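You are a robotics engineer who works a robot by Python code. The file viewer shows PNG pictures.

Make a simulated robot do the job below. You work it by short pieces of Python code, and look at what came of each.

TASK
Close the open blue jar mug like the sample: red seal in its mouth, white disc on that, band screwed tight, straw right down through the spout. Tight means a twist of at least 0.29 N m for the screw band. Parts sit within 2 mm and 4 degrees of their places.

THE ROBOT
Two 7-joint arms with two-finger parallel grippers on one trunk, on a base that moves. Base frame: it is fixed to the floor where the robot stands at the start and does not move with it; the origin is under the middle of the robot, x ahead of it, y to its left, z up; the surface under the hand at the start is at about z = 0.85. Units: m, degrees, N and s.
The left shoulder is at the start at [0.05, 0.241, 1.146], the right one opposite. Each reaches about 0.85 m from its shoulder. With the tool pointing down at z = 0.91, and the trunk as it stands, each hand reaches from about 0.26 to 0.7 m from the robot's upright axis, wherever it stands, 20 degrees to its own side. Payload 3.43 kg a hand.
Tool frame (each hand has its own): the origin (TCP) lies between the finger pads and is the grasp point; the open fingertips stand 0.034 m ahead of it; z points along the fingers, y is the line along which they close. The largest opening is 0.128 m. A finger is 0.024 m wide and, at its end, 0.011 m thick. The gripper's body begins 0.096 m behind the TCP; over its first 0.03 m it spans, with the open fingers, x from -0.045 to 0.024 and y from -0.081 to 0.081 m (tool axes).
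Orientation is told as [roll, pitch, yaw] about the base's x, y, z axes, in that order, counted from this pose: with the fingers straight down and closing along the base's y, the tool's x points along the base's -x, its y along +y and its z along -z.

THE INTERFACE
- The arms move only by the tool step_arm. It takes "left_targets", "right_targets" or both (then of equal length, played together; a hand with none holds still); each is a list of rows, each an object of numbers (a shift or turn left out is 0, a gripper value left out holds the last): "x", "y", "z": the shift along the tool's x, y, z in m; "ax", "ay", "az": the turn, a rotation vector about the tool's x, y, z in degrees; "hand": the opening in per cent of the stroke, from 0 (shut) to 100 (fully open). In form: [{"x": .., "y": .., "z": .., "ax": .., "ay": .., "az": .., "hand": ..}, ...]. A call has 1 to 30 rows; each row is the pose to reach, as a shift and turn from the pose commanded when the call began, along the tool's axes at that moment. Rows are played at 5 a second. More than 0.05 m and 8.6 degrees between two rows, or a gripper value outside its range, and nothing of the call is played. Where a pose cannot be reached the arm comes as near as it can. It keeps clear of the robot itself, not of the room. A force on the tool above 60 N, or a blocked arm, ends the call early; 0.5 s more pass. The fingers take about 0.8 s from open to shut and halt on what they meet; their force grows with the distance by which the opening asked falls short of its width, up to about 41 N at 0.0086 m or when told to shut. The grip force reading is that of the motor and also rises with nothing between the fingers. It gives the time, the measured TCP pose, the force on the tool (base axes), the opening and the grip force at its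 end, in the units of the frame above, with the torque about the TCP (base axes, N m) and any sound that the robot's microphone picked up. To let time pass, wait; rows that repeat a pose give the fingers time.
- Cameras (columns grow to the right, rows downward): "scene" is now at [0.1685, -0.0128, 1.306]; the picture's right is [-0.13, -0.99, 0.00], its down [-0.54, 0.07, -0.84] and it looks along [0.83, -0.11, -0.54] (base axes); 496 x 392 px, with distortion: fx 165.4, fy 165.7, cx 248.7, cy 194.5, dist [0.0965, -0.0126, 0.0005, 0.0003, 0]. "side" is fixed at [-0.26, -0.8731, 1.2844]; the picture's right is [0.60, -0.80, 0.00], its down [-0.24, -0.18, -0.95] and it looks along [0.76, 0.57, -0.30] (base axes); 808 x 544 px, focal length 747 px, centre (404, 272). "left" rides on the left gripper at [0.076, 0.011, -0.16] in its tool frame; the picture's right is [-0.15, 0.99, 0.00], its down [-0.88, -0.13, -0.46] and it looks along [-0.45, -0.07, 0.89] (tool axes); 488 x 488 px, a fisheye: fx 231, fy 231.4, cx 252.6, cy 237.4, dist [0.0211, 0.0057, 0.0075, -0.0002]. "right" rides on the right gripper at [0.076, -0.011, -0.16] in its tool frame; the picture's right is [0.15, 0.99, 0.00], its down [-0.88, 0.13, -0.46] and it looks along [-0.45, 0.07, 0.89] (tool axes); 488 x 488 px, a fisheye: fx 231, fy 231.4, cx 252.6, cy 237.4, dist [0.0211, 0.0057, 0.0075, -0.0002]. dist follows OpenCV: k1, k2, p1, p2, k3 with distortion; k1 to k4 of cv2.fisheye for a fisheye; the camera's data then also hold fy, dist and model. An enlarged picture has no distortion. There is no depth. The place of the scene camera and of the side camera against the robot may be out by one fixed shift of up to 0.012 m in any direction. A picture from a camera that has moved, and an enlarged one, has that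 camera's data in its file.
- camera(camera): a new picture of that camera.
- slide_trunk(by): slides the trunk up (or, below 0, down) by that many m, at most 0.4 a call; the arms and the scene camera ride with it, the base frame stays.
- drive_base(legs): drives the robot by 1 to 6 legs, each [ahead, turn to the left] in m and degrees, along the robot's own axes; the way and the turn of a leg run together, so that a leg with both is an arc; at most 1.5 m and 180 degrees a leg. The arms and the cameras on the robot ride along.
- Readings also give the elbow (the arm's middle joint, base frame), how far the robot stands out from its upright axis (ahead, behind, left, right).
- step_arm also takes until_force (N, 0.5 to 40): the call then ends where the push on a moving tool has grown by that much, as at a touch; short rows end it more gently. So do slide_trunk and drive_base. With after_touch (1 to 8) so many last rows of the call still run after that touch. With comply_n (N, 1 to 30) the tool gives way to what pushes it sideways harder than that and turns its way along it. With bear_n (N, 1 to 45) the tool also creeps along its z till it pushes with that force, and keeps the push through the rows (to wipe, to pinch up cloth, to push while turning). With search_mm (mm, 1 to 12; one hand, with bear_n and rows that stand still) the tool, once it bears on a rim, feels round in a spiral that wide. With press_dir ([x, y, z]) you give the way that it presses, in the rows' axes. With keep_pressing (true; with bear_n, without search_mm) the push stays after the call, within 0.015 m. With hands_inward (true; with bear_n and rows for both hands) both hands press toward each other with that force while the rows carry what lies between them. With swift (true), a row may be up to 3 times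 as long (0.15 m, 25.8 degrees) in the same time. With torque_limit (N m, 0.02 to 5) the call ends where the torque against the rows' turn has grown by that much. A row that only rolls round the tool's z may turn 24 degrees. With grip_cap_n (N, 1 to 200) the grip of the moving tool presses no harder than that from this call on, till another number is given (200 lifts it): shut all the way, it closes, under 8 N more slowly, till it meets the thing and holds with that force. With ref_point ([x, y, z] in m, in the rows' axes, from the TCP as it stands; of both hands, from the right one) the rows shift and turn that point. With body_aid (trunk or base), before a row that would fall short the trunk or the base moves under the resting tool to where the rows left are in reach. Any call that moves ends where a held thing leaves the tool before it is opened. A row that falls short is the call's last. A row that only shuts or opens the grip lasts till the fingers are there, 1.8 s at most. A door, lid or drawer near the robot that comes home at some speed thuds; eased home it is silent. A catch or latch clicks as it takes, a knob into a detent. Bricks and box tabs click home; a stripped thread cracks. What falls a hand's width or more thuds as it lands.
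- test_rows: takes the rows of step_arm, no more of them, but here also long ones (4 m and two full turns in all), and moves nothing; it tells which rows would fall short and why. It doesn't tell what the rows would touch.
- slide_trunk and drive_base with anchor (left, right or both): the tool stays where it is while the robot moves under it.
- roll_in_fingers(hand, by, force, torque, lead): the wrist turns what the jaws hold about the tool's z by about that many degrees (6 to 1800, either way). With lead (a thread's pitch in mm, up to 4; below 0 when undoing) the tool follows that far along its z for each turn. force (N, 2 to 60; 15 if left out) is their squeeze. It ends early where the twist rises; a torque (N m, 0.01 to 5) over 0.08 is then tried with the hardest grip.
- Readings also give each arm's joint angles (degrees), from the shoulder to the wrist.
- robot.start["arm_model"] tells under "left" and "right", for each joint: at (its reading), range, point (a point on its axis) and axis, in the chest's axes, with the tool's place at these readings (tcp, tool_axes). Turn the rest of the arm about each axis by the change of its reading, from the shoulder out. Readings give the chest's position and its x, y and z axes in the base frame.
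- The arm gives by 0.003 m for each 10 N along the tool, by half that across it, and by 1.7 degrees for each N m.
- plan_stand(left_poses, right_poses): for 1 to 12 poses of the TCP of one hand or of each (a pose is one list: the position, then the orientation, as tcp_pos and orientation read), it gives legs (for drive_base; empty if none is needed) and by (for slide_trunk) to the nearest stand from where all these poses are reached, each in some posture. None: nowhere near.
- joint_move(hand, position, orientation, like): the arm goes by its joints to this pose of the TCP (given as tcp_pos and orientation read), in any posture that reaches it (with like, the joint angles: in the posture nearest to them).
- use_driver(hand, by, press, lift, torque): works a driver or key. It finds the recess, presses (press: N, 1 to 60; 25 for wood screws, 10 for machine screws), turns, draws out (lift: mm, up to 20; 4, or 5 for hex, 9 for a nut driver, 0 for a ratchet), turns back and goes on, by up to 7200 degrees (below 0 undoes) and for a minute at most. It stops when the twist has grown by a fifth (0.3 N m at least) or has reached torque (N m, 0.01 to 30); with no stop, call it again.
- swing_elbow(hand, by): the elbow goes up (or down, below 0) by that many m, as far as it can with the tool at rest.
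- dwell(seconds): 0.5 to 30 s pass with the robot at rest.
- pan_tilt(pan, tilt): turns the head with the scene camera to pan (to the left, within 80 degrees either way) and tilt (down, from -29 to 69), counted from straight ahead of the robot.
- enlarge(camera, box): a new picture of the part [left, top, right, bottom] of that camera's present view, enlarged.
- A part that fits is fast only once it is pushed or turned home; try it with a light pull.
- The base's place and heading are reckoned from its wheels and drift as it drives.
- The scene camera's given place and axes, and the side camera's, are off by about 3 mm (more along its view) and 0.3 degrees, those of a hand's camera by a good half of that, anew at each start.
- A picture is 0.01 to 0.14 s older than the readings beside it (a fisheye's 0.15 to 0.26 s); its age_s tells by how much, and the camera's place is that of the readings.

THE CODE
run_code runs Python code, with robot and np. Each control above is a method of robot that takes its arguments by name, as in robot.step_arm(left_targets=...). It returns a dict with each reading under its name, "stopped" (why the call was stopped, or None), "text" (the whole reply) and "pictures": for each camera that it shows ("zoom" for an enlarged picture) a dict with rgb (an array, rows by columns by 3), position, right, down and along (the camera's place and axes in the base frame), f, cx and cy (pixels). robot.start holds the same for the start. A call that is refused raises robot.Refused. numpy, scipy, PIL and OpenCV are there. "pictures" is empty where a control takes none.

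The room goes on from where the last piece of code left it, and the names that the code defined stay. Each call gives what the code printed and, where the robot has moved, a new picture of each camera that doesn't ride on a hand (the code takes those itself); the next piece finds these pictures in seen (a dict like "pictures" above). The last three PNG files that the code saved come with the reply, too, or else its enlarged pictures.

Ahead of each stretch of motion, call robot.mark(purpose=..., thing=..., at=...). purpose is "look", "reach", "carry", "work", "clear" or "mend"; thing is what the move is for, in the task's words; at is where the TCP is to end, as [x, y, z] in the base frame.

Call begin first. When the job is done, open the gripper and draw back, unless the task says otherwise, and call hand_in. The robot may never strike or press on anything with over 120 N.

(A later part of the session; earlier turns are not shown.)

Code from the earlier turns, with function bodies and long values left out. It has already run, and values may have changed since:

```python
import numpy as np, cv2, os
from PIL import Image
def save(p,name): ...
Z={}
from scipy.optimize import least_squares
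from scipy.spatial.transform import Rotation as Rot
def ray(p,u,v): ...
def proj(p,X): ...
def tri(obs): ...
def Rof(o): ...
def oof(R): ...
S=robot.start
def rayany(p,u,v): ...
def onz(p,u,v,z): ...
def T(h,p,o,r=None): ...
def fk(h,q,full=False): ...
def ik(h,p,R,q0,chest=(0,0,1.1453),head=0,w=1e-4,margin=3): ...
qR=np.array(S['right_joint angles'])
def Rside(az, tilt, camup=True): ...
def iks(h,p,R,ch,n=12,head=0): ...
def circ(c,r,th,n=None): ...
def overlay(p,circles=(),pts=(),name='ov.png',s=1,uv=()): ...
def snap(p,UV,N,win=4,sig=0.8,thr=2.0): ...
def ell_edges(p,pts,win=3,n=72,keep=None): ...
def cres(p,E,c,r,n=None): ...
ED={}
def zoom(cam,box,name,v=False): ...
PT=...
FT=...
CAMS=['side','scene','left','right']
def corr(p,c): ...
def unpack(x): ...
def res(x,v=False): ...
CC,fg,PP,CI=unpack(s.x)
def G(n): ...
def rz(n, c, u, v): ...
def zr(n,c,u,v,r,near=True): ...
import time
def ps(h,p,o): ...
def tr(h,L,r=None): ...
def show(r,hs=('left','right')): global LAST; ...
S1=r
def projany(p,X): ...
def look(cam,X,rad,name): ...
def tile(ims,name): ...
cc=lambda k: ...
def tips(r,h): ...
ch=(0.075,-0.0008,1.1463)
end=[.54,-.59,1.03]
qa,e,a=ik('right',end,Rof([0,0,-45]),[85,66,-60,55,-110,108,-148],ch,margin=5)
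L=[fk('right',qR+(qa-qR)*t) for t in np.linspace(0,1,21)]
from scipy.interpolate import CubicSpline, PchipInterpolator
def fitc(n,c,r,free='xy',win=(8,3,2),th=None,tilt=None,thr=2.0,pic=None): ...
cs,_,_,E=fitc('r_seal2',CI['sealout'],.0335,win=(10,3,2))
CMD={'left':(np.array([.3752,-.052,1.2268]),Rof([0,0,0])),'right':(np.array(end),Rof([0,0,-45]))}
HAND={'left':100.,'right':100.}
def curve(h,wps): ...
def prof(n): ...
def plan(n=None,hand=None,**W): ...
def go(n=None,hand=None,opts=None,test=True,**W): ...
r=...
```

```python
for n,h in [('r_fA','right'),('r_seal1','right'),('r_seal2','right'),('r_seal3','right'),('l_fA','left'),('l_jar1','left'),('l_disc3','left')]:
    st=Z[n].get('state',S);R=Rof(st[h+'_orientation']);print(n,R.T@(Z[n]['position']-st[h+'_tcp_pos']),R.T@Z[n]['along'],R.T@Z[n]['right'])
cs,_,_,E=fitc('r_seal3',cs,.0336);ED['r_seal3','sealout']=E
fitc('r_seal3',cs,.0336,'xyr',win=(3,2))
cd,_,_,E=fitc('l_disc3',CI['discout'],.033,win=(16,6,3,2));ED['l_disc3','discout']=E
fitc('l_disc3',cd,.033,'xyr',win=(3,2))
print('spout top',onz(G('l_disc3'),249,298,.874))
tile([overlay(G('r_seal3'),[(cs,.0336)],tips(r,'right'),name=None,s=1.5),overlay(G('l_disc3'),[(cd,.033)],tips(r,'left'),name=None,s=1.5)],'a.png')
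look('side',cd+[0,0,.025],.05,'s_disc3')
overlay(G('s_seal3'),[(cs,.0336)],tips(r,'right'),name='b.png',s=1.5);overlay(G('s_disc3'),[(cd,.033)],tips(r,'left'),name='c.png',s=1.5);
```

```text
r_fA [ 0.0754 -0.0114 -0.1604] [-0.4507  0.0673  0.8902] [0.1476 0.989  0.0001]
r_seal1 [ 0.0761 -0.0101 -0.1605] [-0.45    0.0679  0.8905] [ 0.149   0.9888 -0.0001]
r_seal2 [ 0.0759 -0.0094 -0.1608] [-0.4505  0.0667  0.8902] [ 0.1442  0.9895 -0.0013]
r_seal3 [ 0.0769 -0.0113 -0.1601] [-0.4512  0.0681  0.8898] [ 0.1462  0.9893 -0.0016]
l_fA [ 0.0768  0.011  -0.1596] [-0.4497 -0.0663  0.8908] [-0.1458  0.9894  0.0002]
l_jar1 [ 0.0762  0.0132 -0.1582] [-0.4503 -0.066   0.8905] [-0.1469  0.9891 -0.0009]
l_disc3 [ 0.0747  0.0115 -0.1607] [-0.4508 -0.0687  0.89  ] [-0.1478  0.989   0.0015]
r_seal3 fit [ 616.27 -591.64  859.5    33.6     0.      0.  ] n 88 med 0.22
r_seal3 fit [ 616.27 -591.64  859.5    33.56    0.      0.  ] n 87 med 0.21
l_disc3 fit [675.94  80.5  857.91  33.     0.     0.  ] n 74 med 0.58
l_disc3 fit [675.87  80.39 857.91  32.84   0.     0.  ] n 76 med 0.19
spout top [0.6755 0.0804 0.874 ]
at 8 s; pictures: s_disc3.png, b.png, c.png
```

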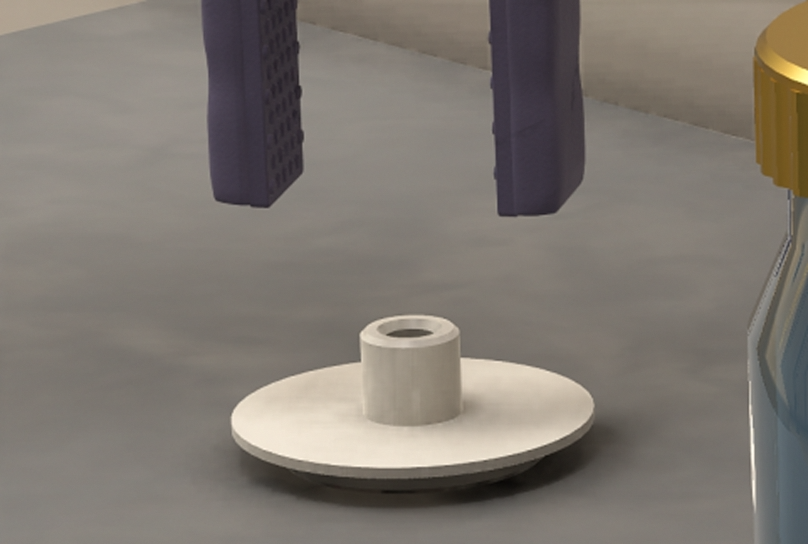

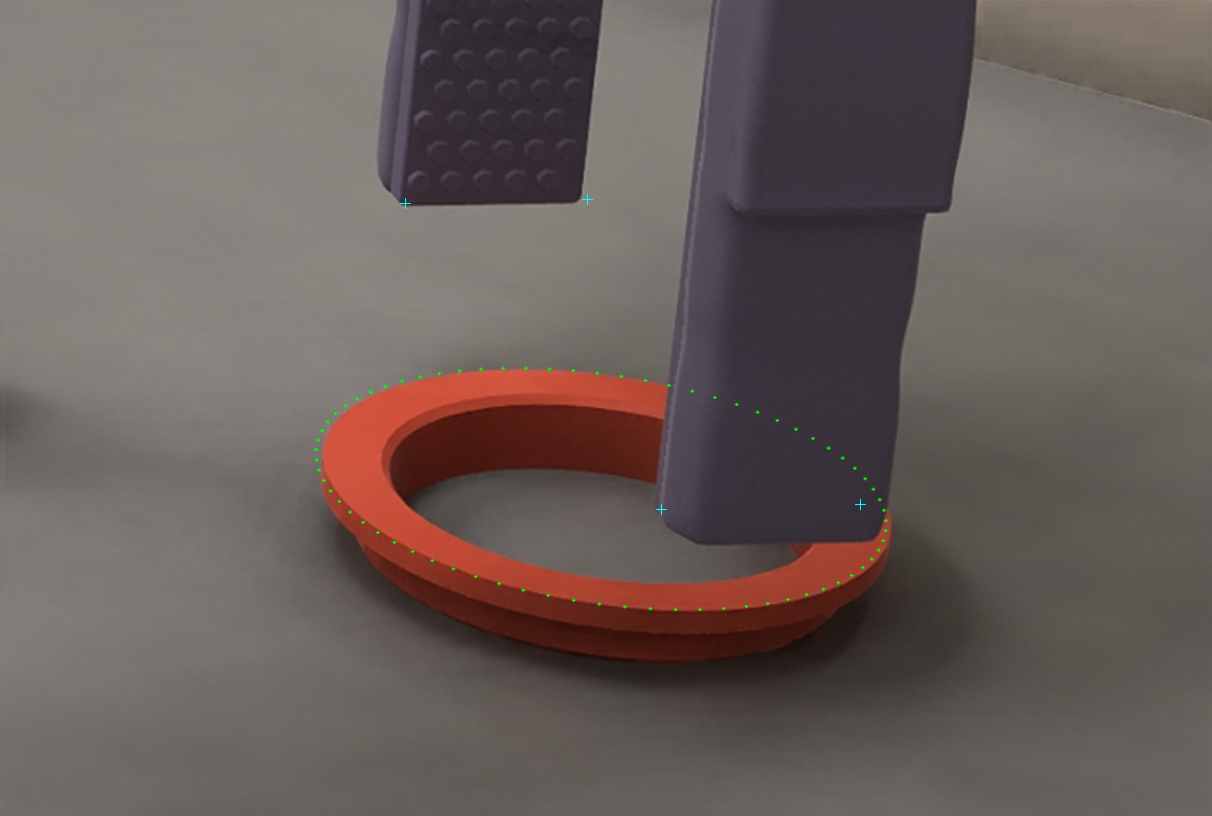

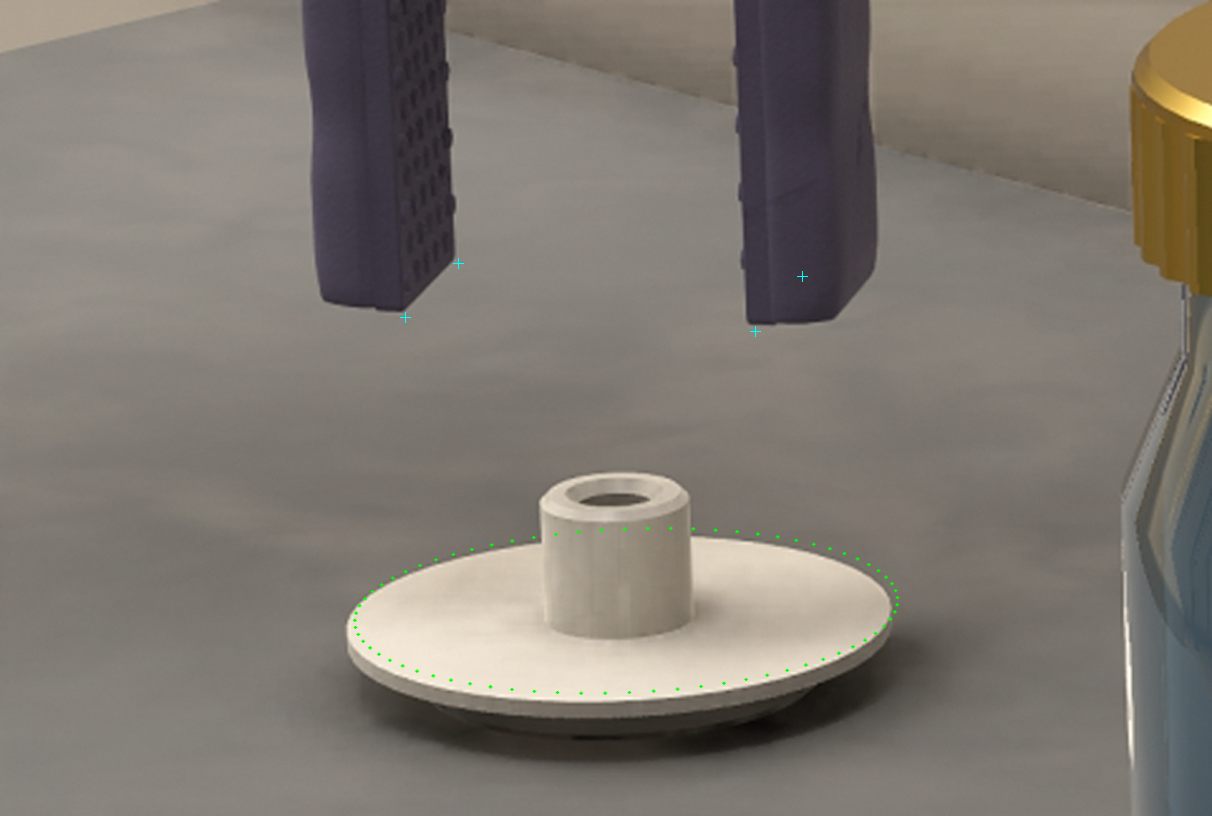

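```python
def camtool(h):
    s=1 if h=='right' else -1
    al=np.array([-.4503,s*.0666,.8904]);al/=np.linalg.norm(al);ri=np.array([s*.1463,.9892,0]);ri-=al*(ri@al);ri/=np.linalg.norm(ri)
    return np.array([.076,-s*.011,-.16]),np.c_[ri,np.cross(al,ri),al]
def toolof(p):
    t,A=camtool(p['cam']);B=np.c_[p['right'],p['down'],p['along']];R=Rot.from_matrix(B@A.T).as_matrix();return p['position']-R@t,R
for n in ['r_fA','r_seal1','r_seal2','r_seal3','l_fA','l_jar1','l_disc3']:
    p,R=toolof(Z[n]);st=Z[n].get('state',S);h=Z[n]['cam'];print(n,p,oof(R),st[h+'_tcp_pos'],fk(h,st[h+'_joint angles'])[0])
print(CMD)
def sid(n): return int(''.join(c for c in n if c.isdigit()) or 0)
TOOL={(0,'right'):('r_fA',.1278),(0,'left'):('l_fA',.1278),(1,'right'):('r_seal1',.1278),(3,'right'):('r_seal3',.0859),(3,'left'):('l_disc3',.0408)}
FT+= [('s_fing1','right',1,1,180.5,286),('s_fing1','right',-1,1,233.5,275),('s_fing1','right',1,-1,597.5,337),
('s_seal3','right',1,1,270,137),('s_seal3','right',-1,1,387,134.5),('r_seal3','right',1,1,442.5,260),('r_seal3','right',-1,1,419,348),('r_seal3','right',1,-1,64,207),('r_seal3','right',-1,-1,59,299),
('s_disc3','left',1,1,269,207.5),('s_disc3','left',-1,1,303,173),('s_disc3','left',1,-1,498,215.5),('l_disc3','left',1,-1,121,306),('l_disc3','left',1,1,361,271)]
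PT+=[('r_straw1','stop',196.5,372),('r_straw1','hole',316,157.5),('l_disc3','spout',249,298),('s_disc','spout',409,196),('c_disc1','spout',1233.5-984,160.5)]
ED['r_band1','bandin']=fitc('r_band1',CI['bandin'],.0269,win=(3,2))[3]
ED['c_disc1','discout']=fitc('c_disc1',CI['discout'],.033,win=(5,3,2))[3]
def BA(v=False,sp=.5):
    global CC,PP,CI,SC,fg
    pn=sorted({a[1] for a in PT});cn=sorted({k for _,k in ED})
    for n in pn:
        if n not in PP: PP[n]=tri([(a[0],a[2],a[3]) for a in PT if a[1]==n])[0]
    names={a[0] for a in PT}|{a[0] for a in FT}|{n for n,_ in ED}
    sk=sorted({(sid(n),Z[n]['cam']) for n in names if Z[n]['cam']!='side'}|set(TOOL))
    def unpack(x):
        cc={c:(np.r_[x[6*i:6*i+6],x[24:27]] if i<2 else x[6*i:6*i+6]) for i,c in enumerate(CAMS)}
        fg=x[27:30];od=x[30:33];k=33;sc={s:x[k+6*i:k+6*i+6] for i,s in enumerate(sk)};k+=6*len(sk)
        P={n:x[k+3*i:k+3*i+3]/1000 for i,n in enumerate(pn)};k+=3*len(pn)
        C={n:x[k+4*i:k+4*i+4]/1000 for i,n in enumerate(cn)};return cc,fg,od,sc,P,C
    def res(x,v=False):
        cc,fg,od,sc,P,C=unpack(x);Q={};r=[]
        def mv(n):
            p=dict(Z[n]);k=(sid(n),p['cam'])
            if k in sc:
                R=Rot.from_rotvec(sc[k][3:],degrees=True).as_matrix();p['position']=p['position']+sc[k][:3]/1e3
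                if k[0]==0:
                    Ro=Rot.from_euler('z',od[2],degrees=True).as_matrix();R=Ro@R;p['position']=Ro@p['position']+[od[0]/1e3,od[1]/1e3,0]
                for a in('right','down','along'):p[a]=R@p[a]
            return p
        def g(n):
            if n not in Q:Q[n]=corr(mv(n),cc[Z[n]['cam']])
            return Q[n]
        for n,k,u,vv in PT:
            r.append((proj(g(n),P[k])-[u,vv])/0.9)
            if v and abs(r[-1]).max()>1.5:print(n,k,r[-1])
        TT={k:toolof(mv(a[0])) for k,a in TOOL.items()}
        for n,h,sx,sy,u,vv in FT:
            k=(sid(n),h);X=TT[k][0]+TT[k][1]@np.array([sx*(.012+fg[0]/1e3),sy*(TOOL[k][1]/2+fg[1]/1e3),.034+fg[2]/1e3])
            r.append((proj(g(n),X)-[u,vv])/1.7)
            if v and abs(r[-1]).max()>1.5:print(n,h,sx,sy,r[-1])
        for (n,k),E in ED.items():
            E=E[::max(1,len(E)//24)]
            e=cres(g(n),E,C[k][:3],C[k][3]);r.append(e/(1.5 if k=='rim' else .6)*np.sqrt(6/len(E)))
            if v:print(n,k,e.std().round(2),e.mean().round(2))
        for i in range(4): r.append(x[6*i:6*i+6]/(np.array([3,3,6,.3,.3,.3])*(1 if i<2 else .6)))
        r+=[x[24:27]/6,(fg-[0,1,0])/.5,od/[1.5,1.5,.15]]+[c/[sp,sp,sp,.05,.05,.05] for c in sc.values()]
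        return np.concatenate(r)
    x0=np.r_[np.concatenate([CC[c][:6] for c in CAMS]),CC['side'][6:],fg,np.zeros(3+6*len(sk)),np.concatenate([PP[n] for n in pn])*1000,np.concatenate([CI[n] for n in cn])*1000]
    s=least_squares(res,x0,max_nfev=6,diff_step=None);CC,fg,od,SC,P,C=unpack(s.x);PP.update(P);CI.update(C);res(s.x,v)
    print(s.cost,CC,fg,od,SC,PP,CI,sep='\n')
t0=time.time();BA(True);print(time.time()-t0)
```

```text
r_fA [ 0.3834 -0.3768  1.1777] [ 0.0017 -0.03   -0.0229] [0.3827, -0.3765, 1.1773] [ 0.3827 -0.3766  0.0309]
r_seal1 [ 0.4579 -0.3761  1.1777] [0.0042 0.0077 0.0569] [0.458, -0.3772, 1.1772] [ 0.3828 -0.3762  0.0306]
r_seal2 [ 0.5411 -0.5894  1.0311] [ -0.0287   0.0972 -45.019 ] [0.5398, -0.5905, 1.0303] [ 0.4646 -0.5903 -0.1172]
r_seal3 [ 0.6176 -0.5917  0.912 ] [  0.0011   0.1459 -49.8114] [0.6181, -0.5923, 0.9118] [ 0.5423 -0.5917 -0.2336]
l_fA [ 0.2999 -0.0513  1.2259] [-0.002   0.0439  0.0336] [0.3008, -0.0513, 1.2264] [ 0.3003 -0.0516  0.0794]
l_jar1 [ 0.3751 -0.0498  1.225 ] [ 0.0548 -0.0015 -0.0361] [0.3753, -0.0521, 1.2268] [ 0.3003 -0.0516  0.0794]
l_disc3 [0.6751 0.0807 0.9333] [ 0.0085 -0.1394 29.8158] [0.674, 0.0799, 0.9325] [ 0.5981  0.0802 -0.2132]
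{'left': (array([0.6725, 0.079 , 0.935 ]), array([[-0.866, -0.5  ,  0.   ],
       [-0.5  ,  0.866,  0.   ],
       [-0.   ,  0.   , -1.   ]])), 'right': (array([ 0.6175, -0.5916,  0.912 ]), array([[-0.6428,  0.766 ,  0.    ],
       [ 0.766 ,  0.6428,  0.    ],
       [ 0.    ,  0.    , -1.    ]]))}
r_band1 fit [ 442.71 -628.14  868.81   26.9     0.      0.  ] n 89 med 0.17
c_disc1 fit [672.21  79.56 857.91  33.     0.     0.  ] n 88 med 0.24
l_band stop [-1.9268 -1.1767]
c_fing cardTL [-1.7029 -0.8739]
s_seal3 right 1 1 [-1.5331 -0.0301]
s_disc3 left 1 -1 [1.8567 0.2691]
s_band bandin 0.24 0.02
r_band bandin 0.37 -0.05
s_seal sealout 0.28 -0.08
l_jar rim 2.38 0.93
s_jar rim 1.89 0.3
c_jar rim 0.8 -0.97
r_jar rim 1.42 -0.12
s_disc discout 0.26 0.16
l_band bandin 0.26 0.01
c_band bandin 0.2 0.05
c_straw sealout 0.19 0.18
l_disc discout 0.39 -0.08
r_seal2 sealout 0.23 0.14
r_seal3 sealout 0.26 -0.08
l_disc3 discout 0.3 -0.28
r_band1 bandin 0.22 -0.03
c_disc1 discout 0.39 0.26
61.240024478411364
{'side': array([-1.5332, -1.9506, -0.5262,  0.054 ,  0.069 , -0.0988, -1.5051,  7.1415, -3.1058]), 'scene': array([-0.3037,  2.1752,  6.2499,  0.1809, -0.0744, -0.3351, -1.5051,  7.1415, -3.1058]), 'left': array([ 1.7623, -0.8754, -3.9958, -0.1496,  0.0491,  0.0753]), 'right': array([-1.2327, -0.7199, -4.755 ,  0.1152, -0.0098,  0.0467])}
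[-0.2447  1.1733  0.0708]
[-0.2894  0.2356  0.0187]
{(0, 'left'): array([ 0.5269, -0.1819,  0.2829, -0.0104, -0.0298, -0.005 ]), (0, 'right'): array([-0.3021,  0.3341,  0.0822,  0.0184, -0.0182,  0.0164]), (0, 'scene'): array([-0.257 , -0.1261, -0.0845, -0.0171,  0.0118,  0.001 ]), (1, 'right'): array([ 0.1568, -0.0545, -0.0963,  0.006 ,  0.0208, -0.0273]), (1, 'scene'): array([ 0.2618,  0.1339,  0.0102,  0.0098, -0.0158,  0.0058]), (2, 'right'): array([-0.2234, -0.0156, -0.361 ,  0.003 ,  0.024 , -0.0023]), (3, 'left'): array([-0.6446, -0.081 , -0.0342, -0.0086,  0.0149,  0.    ]), (3, 'right'): array([ 0.4968, -0.0508,  0.148 ,  0.0002, -0.0205, -0.0036])}
{'cardBR': array([ 0.581 , -0.5129,  0.8507]), 'cardTL': array([ 0.5891, -0.408 ,  0.8951]), 'cardTR': array([ 0.6009, -0.5105,  0.8952]), 'hole': array([ 0.48  , -0.4341,  0.89  ]), 'sstop': array([ 0.5694, -0.1546,  1.057 ]), 'stop': array([ 0.481 , -0.4341,  1.0539]), 'spout': array([0.6741, 0.0797, 0.8735])}
{'bandin': array([ 0.4432, -0.6288,  0.8696,  0.0269]), 'sealout': array([ 0.6168, -0.5923,  0.8605,  0.0335]), 'rim': array([0.3941, 0.027 , 0.9822, 0.0337]), 'discout': array([0.6743, 0.0799, 0.8577, 0.033 ])}
2.694105625152588
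at 8 s; pictures: none, as the robot has not moved
```

```python
r=go(n=4,right=[(CMD['right'][0]+[-.0013,-.0005,-.023],None)],left=[(CMD['left'][0]+[-.0003,-.0008,-.038],None)],hand={'right':60,'left':24})
look('side',cs+[0,0,.005],.045,'s_seal4');look('side',cd+[0,0,.015],.04,'s_disc4');look('right',cs,.055,'r_seal4');
```

```text
rows 4
t 9.8 stopped: None base [0.0765, 0.0032, 0.2] chest [0.0751, -0.0005, 1.1459]
right [0.6164, -0.592, 0.889] [0.0, 0.2, -49.9] F [-0.1, -0.1, 0.7] T [-0.02, 0.02, 0.03] w 0.0761 0.0 q [83.0, 47.1, -71.7, 24.4, -103.9, 91.2, -153.7]
left [0.6732, 0.0784, 0.8958] [0.1, -0.1, 29.9] F [-0.2, 0.3, -0.6] T [-0.03, 0.02, 0.02] w 0.0306 0.1 q [95.2, 6.9, -105.5, 49.6, 103.6, -82.0, 71.0]
   left joints allow a turn about the tool's z of : [240.0, -100.0]
   right joints allow a turn about the tool's z of : [320.0, -20.0]
at 10 s; pictures: scene, side, s_seal4.png, s_disc4.png, r_seal4.png
```

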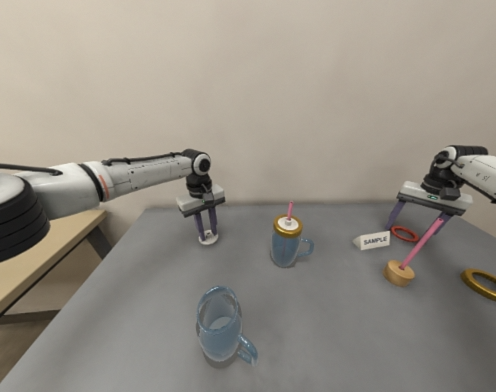

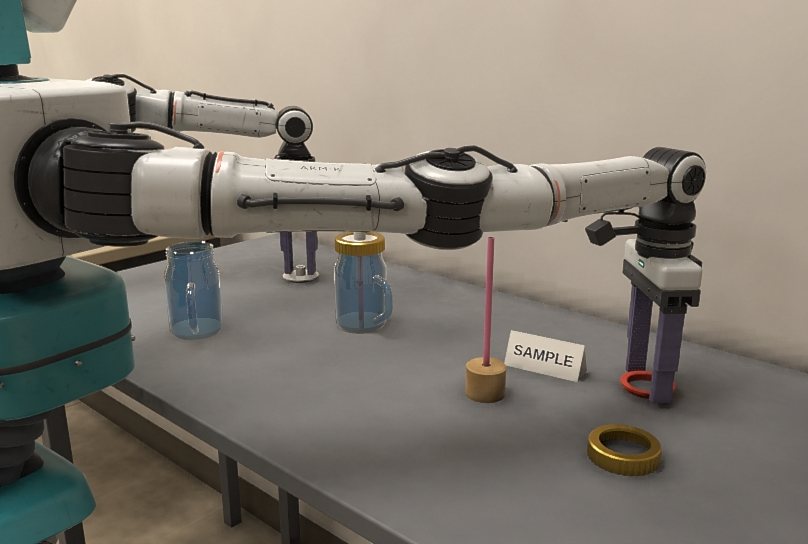

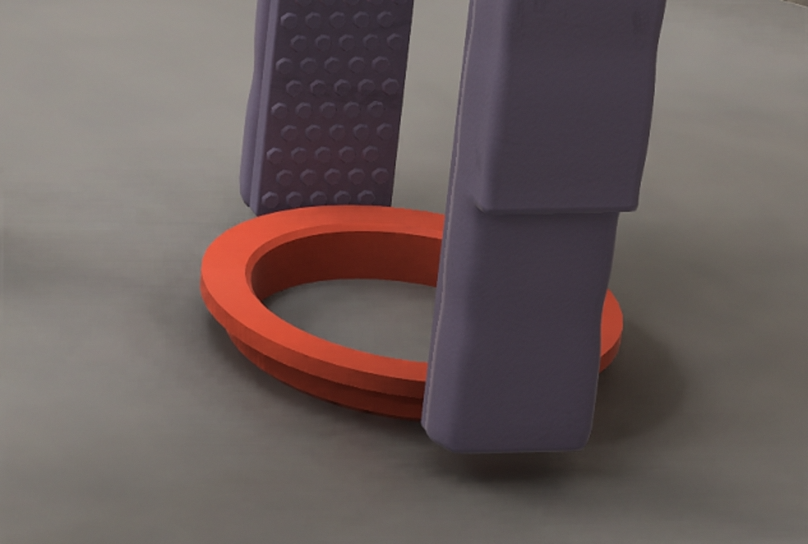

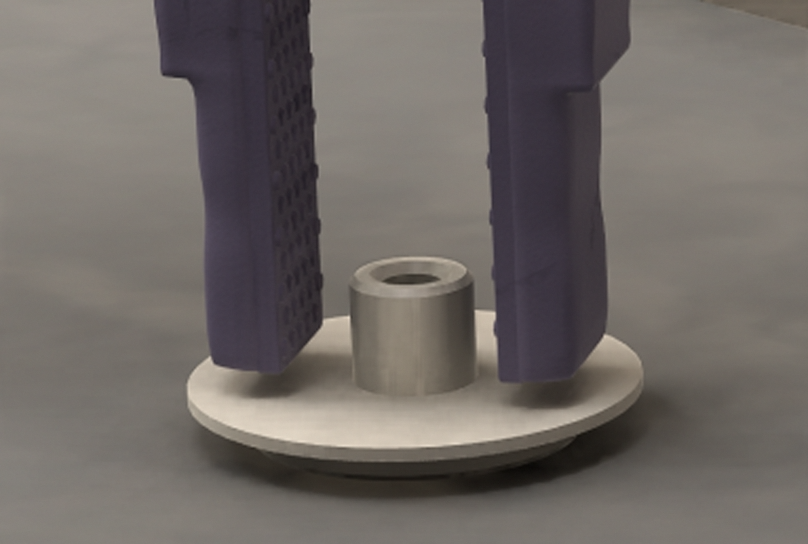

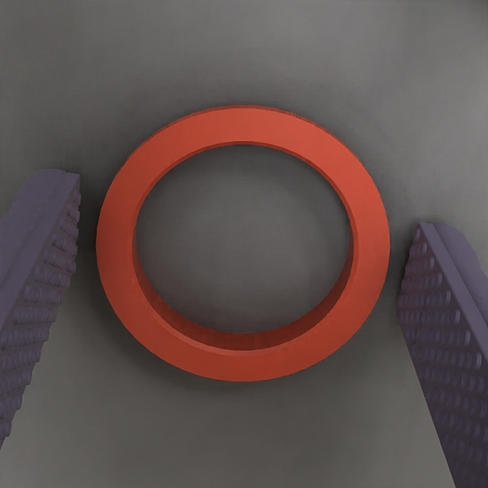

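```python
r=robot.step_arm(left_targets=[{'hand':0}],right_targets=[{'hand':0}],grip_cap_n=14);show(r);HAND.update(left=0,right=0)
def GT(n):
    # corrected picture expressed in its hand's tool frame
    p=dict(Z[n]);t,A=camtool(p['cam']);p['position']=t;p['right'],p['down'],p['along']=A.T;return corr(p,CC[p['cam']])
look('side',cs+[0,0,.005],.045,'s_seal5');look('left',cd,.05,'l_disc5');look('right',cs,.05,'r_seal5')
thF=np.r_[-50:51:4,140:221:4]
hs=fitc('r_seal5',[0,0,.029],.0335,'xyz',th=np.r_[-70:71:4,130:231:4],pic=GT('r_seal5'))
hd=fitc('l_disc5',[0,0,.0375],.033,'xyz',th=np.r_[-70:71:4,150:211:4],pic=GT('l_disc5'))
tile([overlay(GT('r_seal5'),[hs[:2]],name=None,s=1.5),overlay(GT('l_disc5'),[hd[:2]],name=None,s=1.5)],'a.png');save(Z['s_seal5'],'b.png')
```

```text
t 11.4 stopped: None base [0.0765, 0.0032, 0.2] chest [0.0751, -0.0004, 1.1459]
left [0.6731, 0.0784, 0.8961] [0.0, -0.1, 29.9] F [0.2, 0.0, 0.2] T [0.0, 0.0, 0.01] w 0.0168 11.8 q [95.2, 6.9, -105.5, 49.7, 103.6, -82.0, 71.0]
right [0.6166, -0.5918, 0.8892] [0.0, 0.1, -49.8] F [0.3, -0.9, -0.4] T [0.0, -0.02, 0.02] w 0.0654 12.3 q [83.0, 47.1, -71.7, 24.5, -103.8, 91.2, -153.6]
   left_mean force : [-0.14, -0.11, 0.01]
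   right_mean force : [0.11, -0.03, 0.08]
   left joints allow a turn about the tool's z of : [240.0, -100.0]
   right joints allow a turn about the tool's z of : [320.0, -20.0]
r_seal5 fit [ 0.05 -0.19 28.51 33.5   0.    0.  ] n 59 med 0.23
l_disc5 fit [-0.81  0.07 37.41 33.    0.    0.  ] n 45 med 0.25
at 11 s; pictures: scene, side, r_seal5.png, a.png, b.png
```

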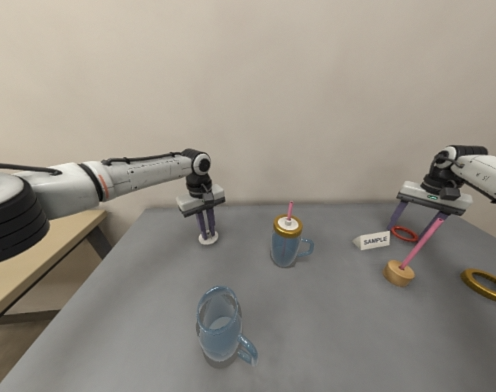

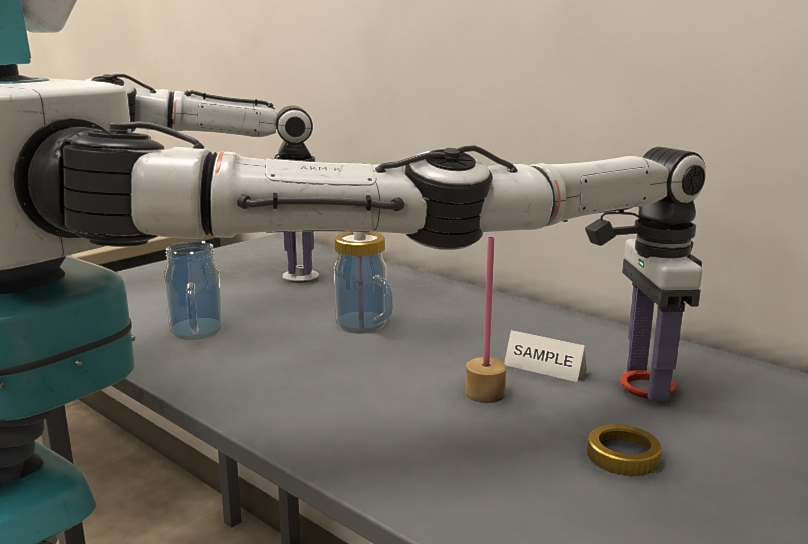

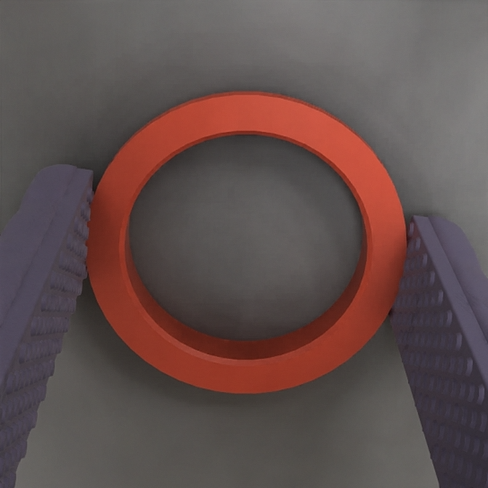

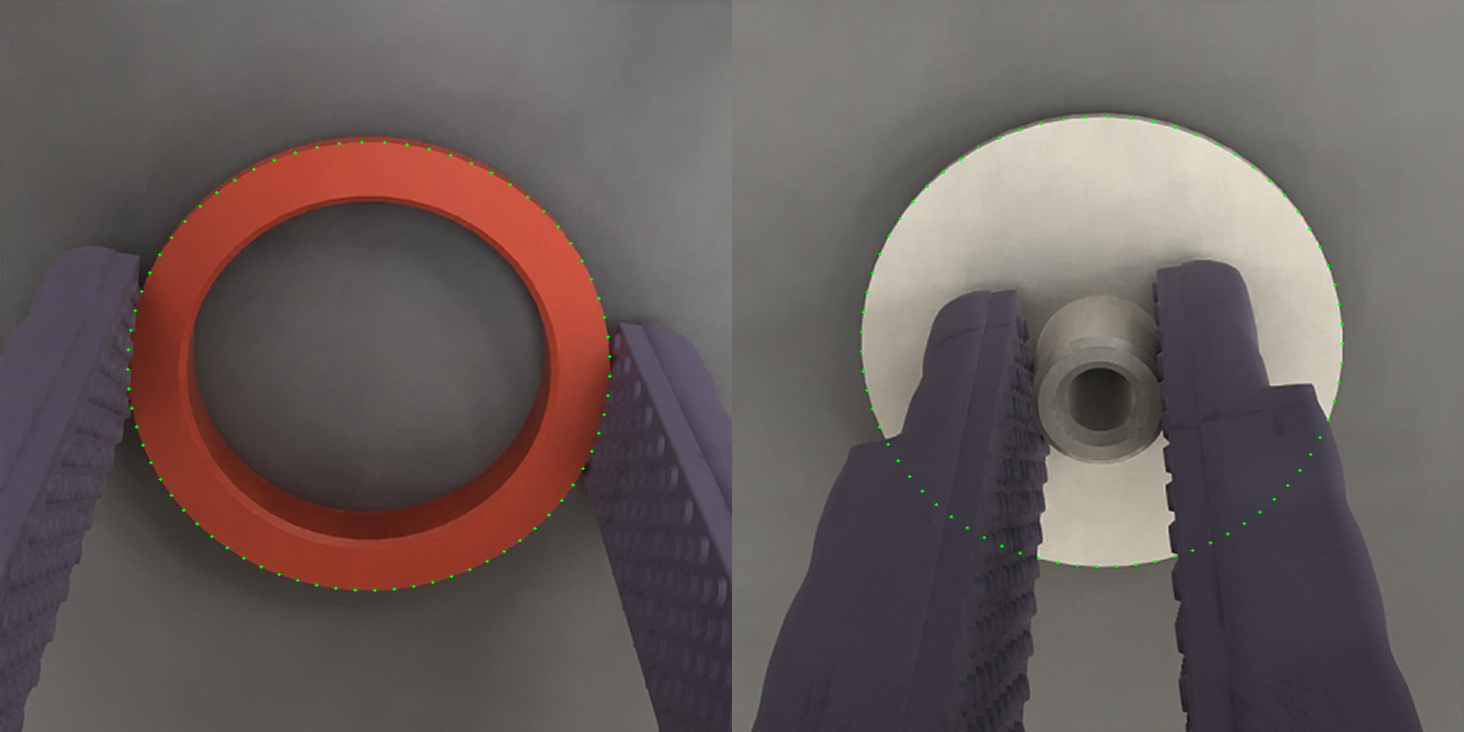

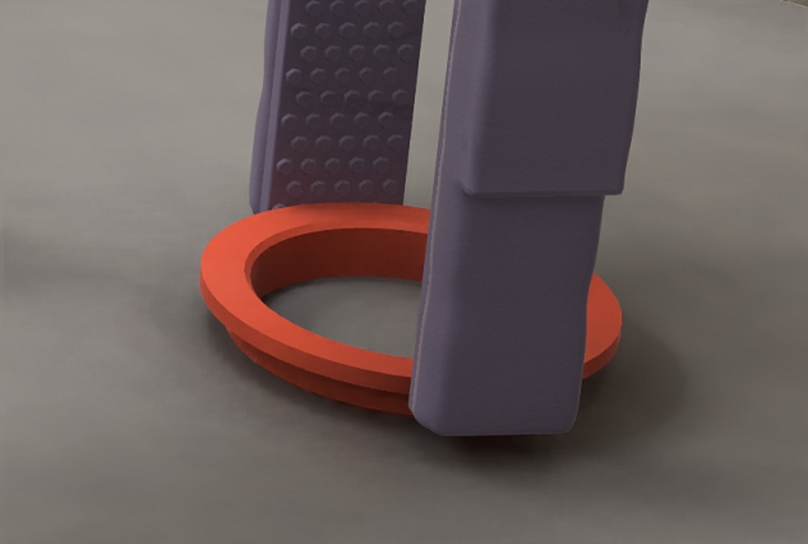

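```python
J=CI['rim'][:3].copy()
robot.mark(purpose='carry',thing='red seal',at=[float(J[0]),float(J[1]),1.016])
r=go(right=[([.605,-.587,.98],[0,0,-50]),([.56,-.50,1.115],[0,0,-38]),([.505,-.33,1.135],[0,0,-12]),([.415,-.04,1.09],[0,0,30]),([J[0],J[1],1.036],[0,0,38])],left=[([.668,.081,.96],None),([.62,.10,1.04],None)])
look('right',J+[0,0,.012],.055,'r_jar6');look('scene',J+[0,0,.012],.055,'c_jar6');look('left',J+[0,0,.012],.055,'l_jar6');look('side',J+[0,0,.012],.055,'s_jar6')
tile([overlay(G(n),cc('rim'),name=None,s=1.5) for n in('r_jar6','l_jar6')],'a.png');tile([overlay(G(n),cc('rim'),name=None,s=1.2) for n in('c_jar6','s_jar6')],'b.png')
```

```text
rows 21
t 16.1 stopped: None base [0.0765, 0.0032, 0.2] chest [0.0752, -0.0004, 1.1464]
right [0.3947, 0.0272, 1.0356] [-0.3, -0.1, 37.9] F [0.0, -0.3, -0.8] T [-0.01, -0.01, 0.02] w 0.0654 11.7 q [118.9, 9.4, -93.6, 105.8, -62.3, 84.1, -123.9]
left [0.6207, 0.0998, 1.04] [0.1, -0.1, 29.9] F [-0.6, -0.1, 0.5] T [0.0, -0.04, -0.01] w 0.0168 11.9 q [111.1, 17.0, -101.4, 67.3, 110.3, -93.2, 78.7]
   left joints allow a turn about the tool's z of : [250.0, -110.0]
   right joints allow a turn about the tool's z of : [260.0, -50.0]
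at 16 s; pictures: scene, side, s_jar6.png, a.png, b.png
```

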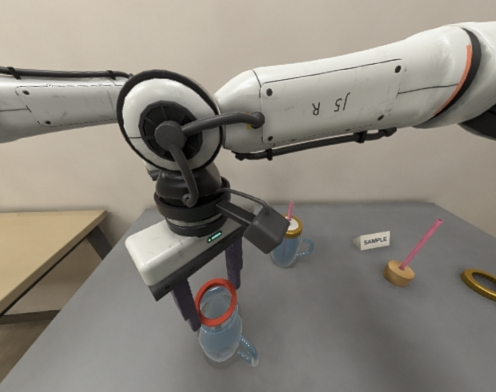

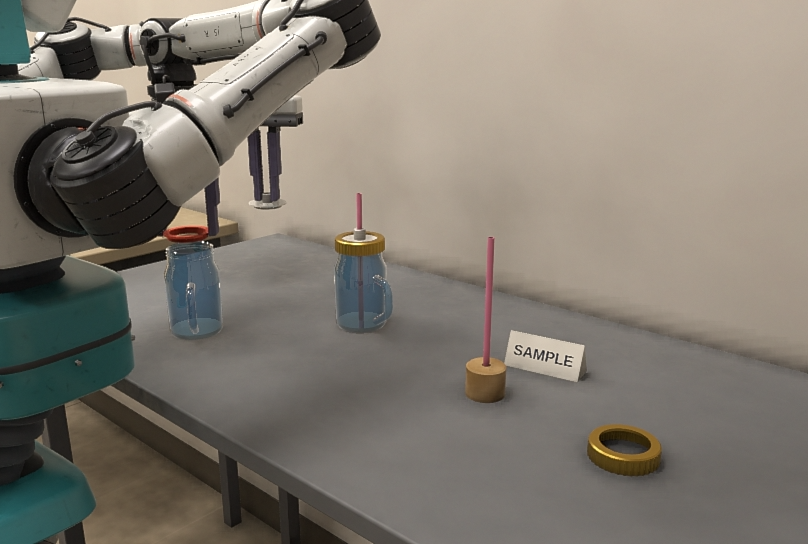

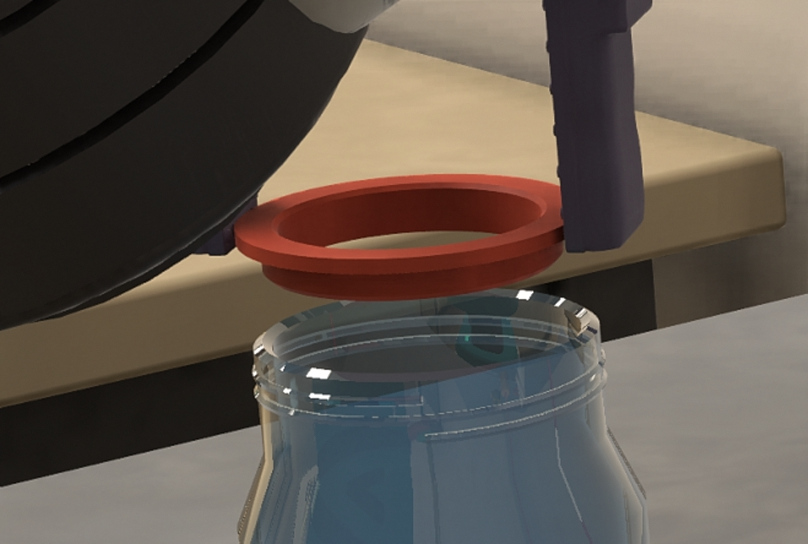

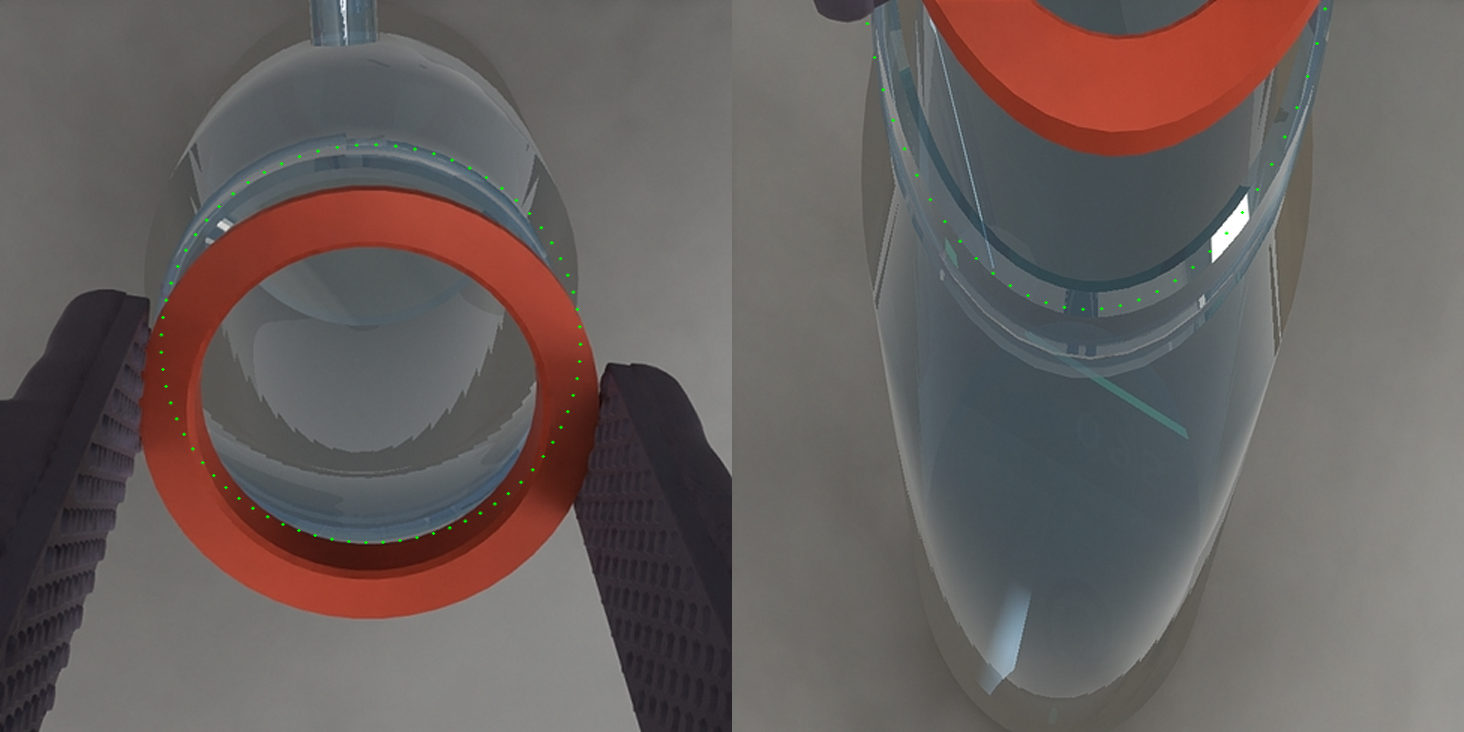

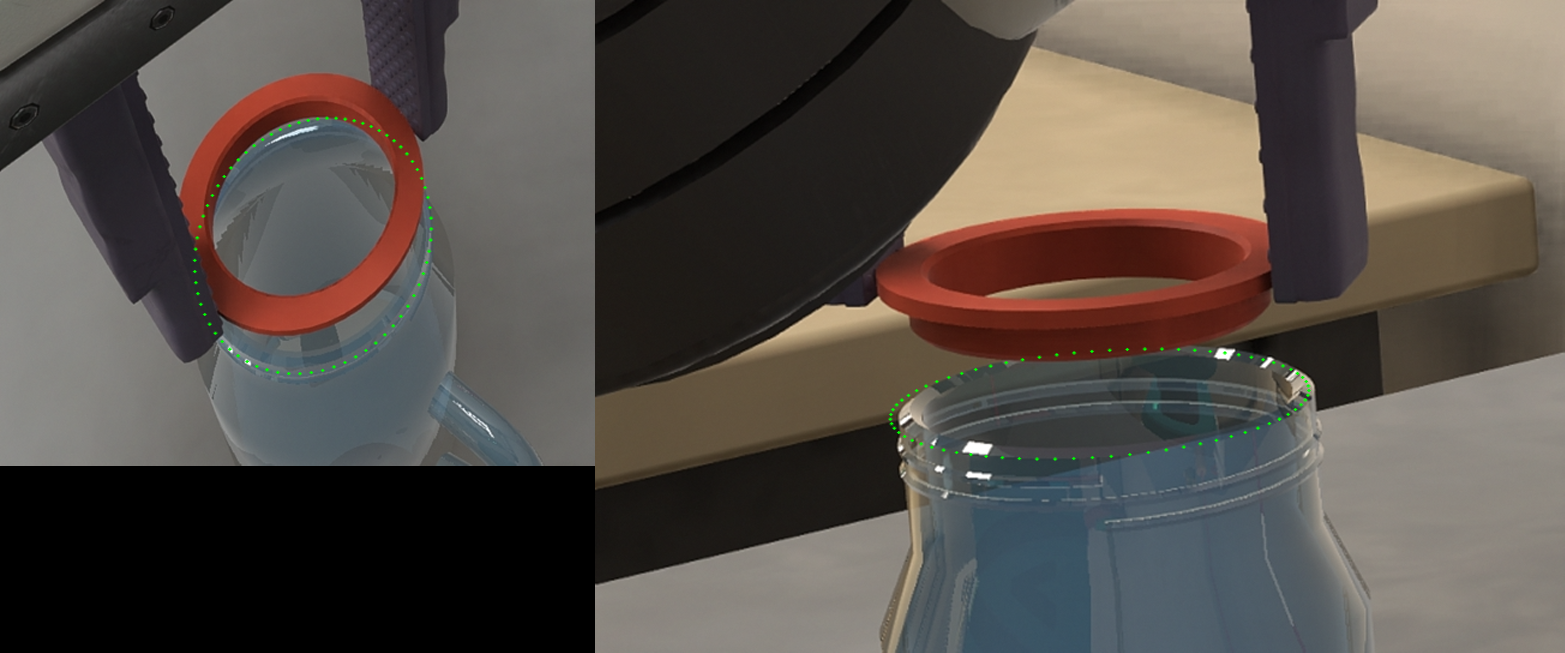

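```python
hs2=fitc('r_jar6',[0,0,.0285],.0335,'xyzab',th=np.r_[-70:71:4,130:231:4],pic=GT('r_jar6'),win=(4,2,2))
c0=[.3945,.027,1.0072]
a=fitc('r_jar6',c0,.0335,'xyz',th=218-np.r_[-70:71:4,130:231:4],win=(5,2,2))
b=fitc('c_jar6',c0,.0335,'xyz',th=218-np.r_[-70:71:4,130:231:4],win=(5,2,2))
b=fitc('c_jar6',c0,.0335,'xy',th=218-np.r_[-70:71:4,130:231:4],win=(5,2,2))
c=fitc('s_jar6',c0,.0335,'xz',th=218-np.r_[-70:71:4,130:231:4],win=(6,3,2))
def lat(n,c,u,v):
    o,d=ray(G(n),u,v);e=d[:2]/np.linalg.norm(d[:2]);w=np.array(c[:2])-o[:2];return (e[0]*w[1]-e[1]*w[0])*1e3
print('side neck',[lat('s_jar6',J,*u) for u in [(253,352),(601,328),(259,430),(605,415),(238,535),(648,505)]])
print('side plug',[lat('s_jar6',J,*u) for u in [(262,272),(563,250),(234,240)]])
print('right shoulder',[lat('r_jar6',J,*u) for u in [(96,180),(385,180)]])
# jar rim, far silhouettes
j1=fitc('c_jar1',J,.0335,'xy',th=np.r_[-100:110:3],win=(4,2,2))
j2=fitc('l_jar1',J+[.001,.001,0],.0335,'xy',th=np.r_[-60:130:3],win=(5,2,2))
j3=fitc('r_jar6',J+[.0008,-.0008,0],.0335,'xy',th=np.r_[0:80:3,160:290:3],win=(3,2,2))
tile([overlay(G('c_jar1'),[j1[:2]],name=None,s=2),overlay(G('r_jar6'),[j3[:2]],name=None,s=2)],'a.png')
tile([overlay(G('c_jar6'),[b[:2]],name=None,s=1.5),overlay(G('s_jar6'),[c[:2]],name=None,s=1.2)],'b.png')
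```

```text
r_jar6 fit [-0.01 -0.25 28.18 33.5  -0.36  0.23] n 56 med 0.21
r_jar6 fit [ 394.76   27.17 1007.34   33.5     0.      0.  ] n 56 med 0.25
c_jar6 fit [ 394.27   28.05 1007.06   33.5     0.      0.  ] n 57 med 0.22
c_jar6 fit [ 394.21   28.04 1007.2    33.5     0.      0.  ] n 57 med 0.23
s_jar6 fit [ 393.63   27.   1007.11   33.5     0.      0.  ] n 61 med 0.24
side neck [np.float64(-32.45363417600855), np.float64(34.890287061465465), np.float64(-32.77278679253393), np.float64(34.33641430346724), np.float64(-38.74442047868987), np.float64(41.443687217365465)]
side plug [np.float64(-29.27725636015954), np.float64(28.692016759895967), np.float64(-33.94827505703002)]
right shoulder [np.float64(37.94138450236346), np.float64(-35.403422509925704)]
c_jar1 fit [395.25  27.11 982.17  33.5    0.     0.  ] n 65 med 0.23
l_jar1 fit [395.61  28.33 982.17  33.5    0.     0.  ] n 61 med 0.25
r_jar6 fit [394.68  25.83 982.17  33.5    0.     0.  ] n 43 med 0.33
at 16 s; pictures: a.png, b.png
```

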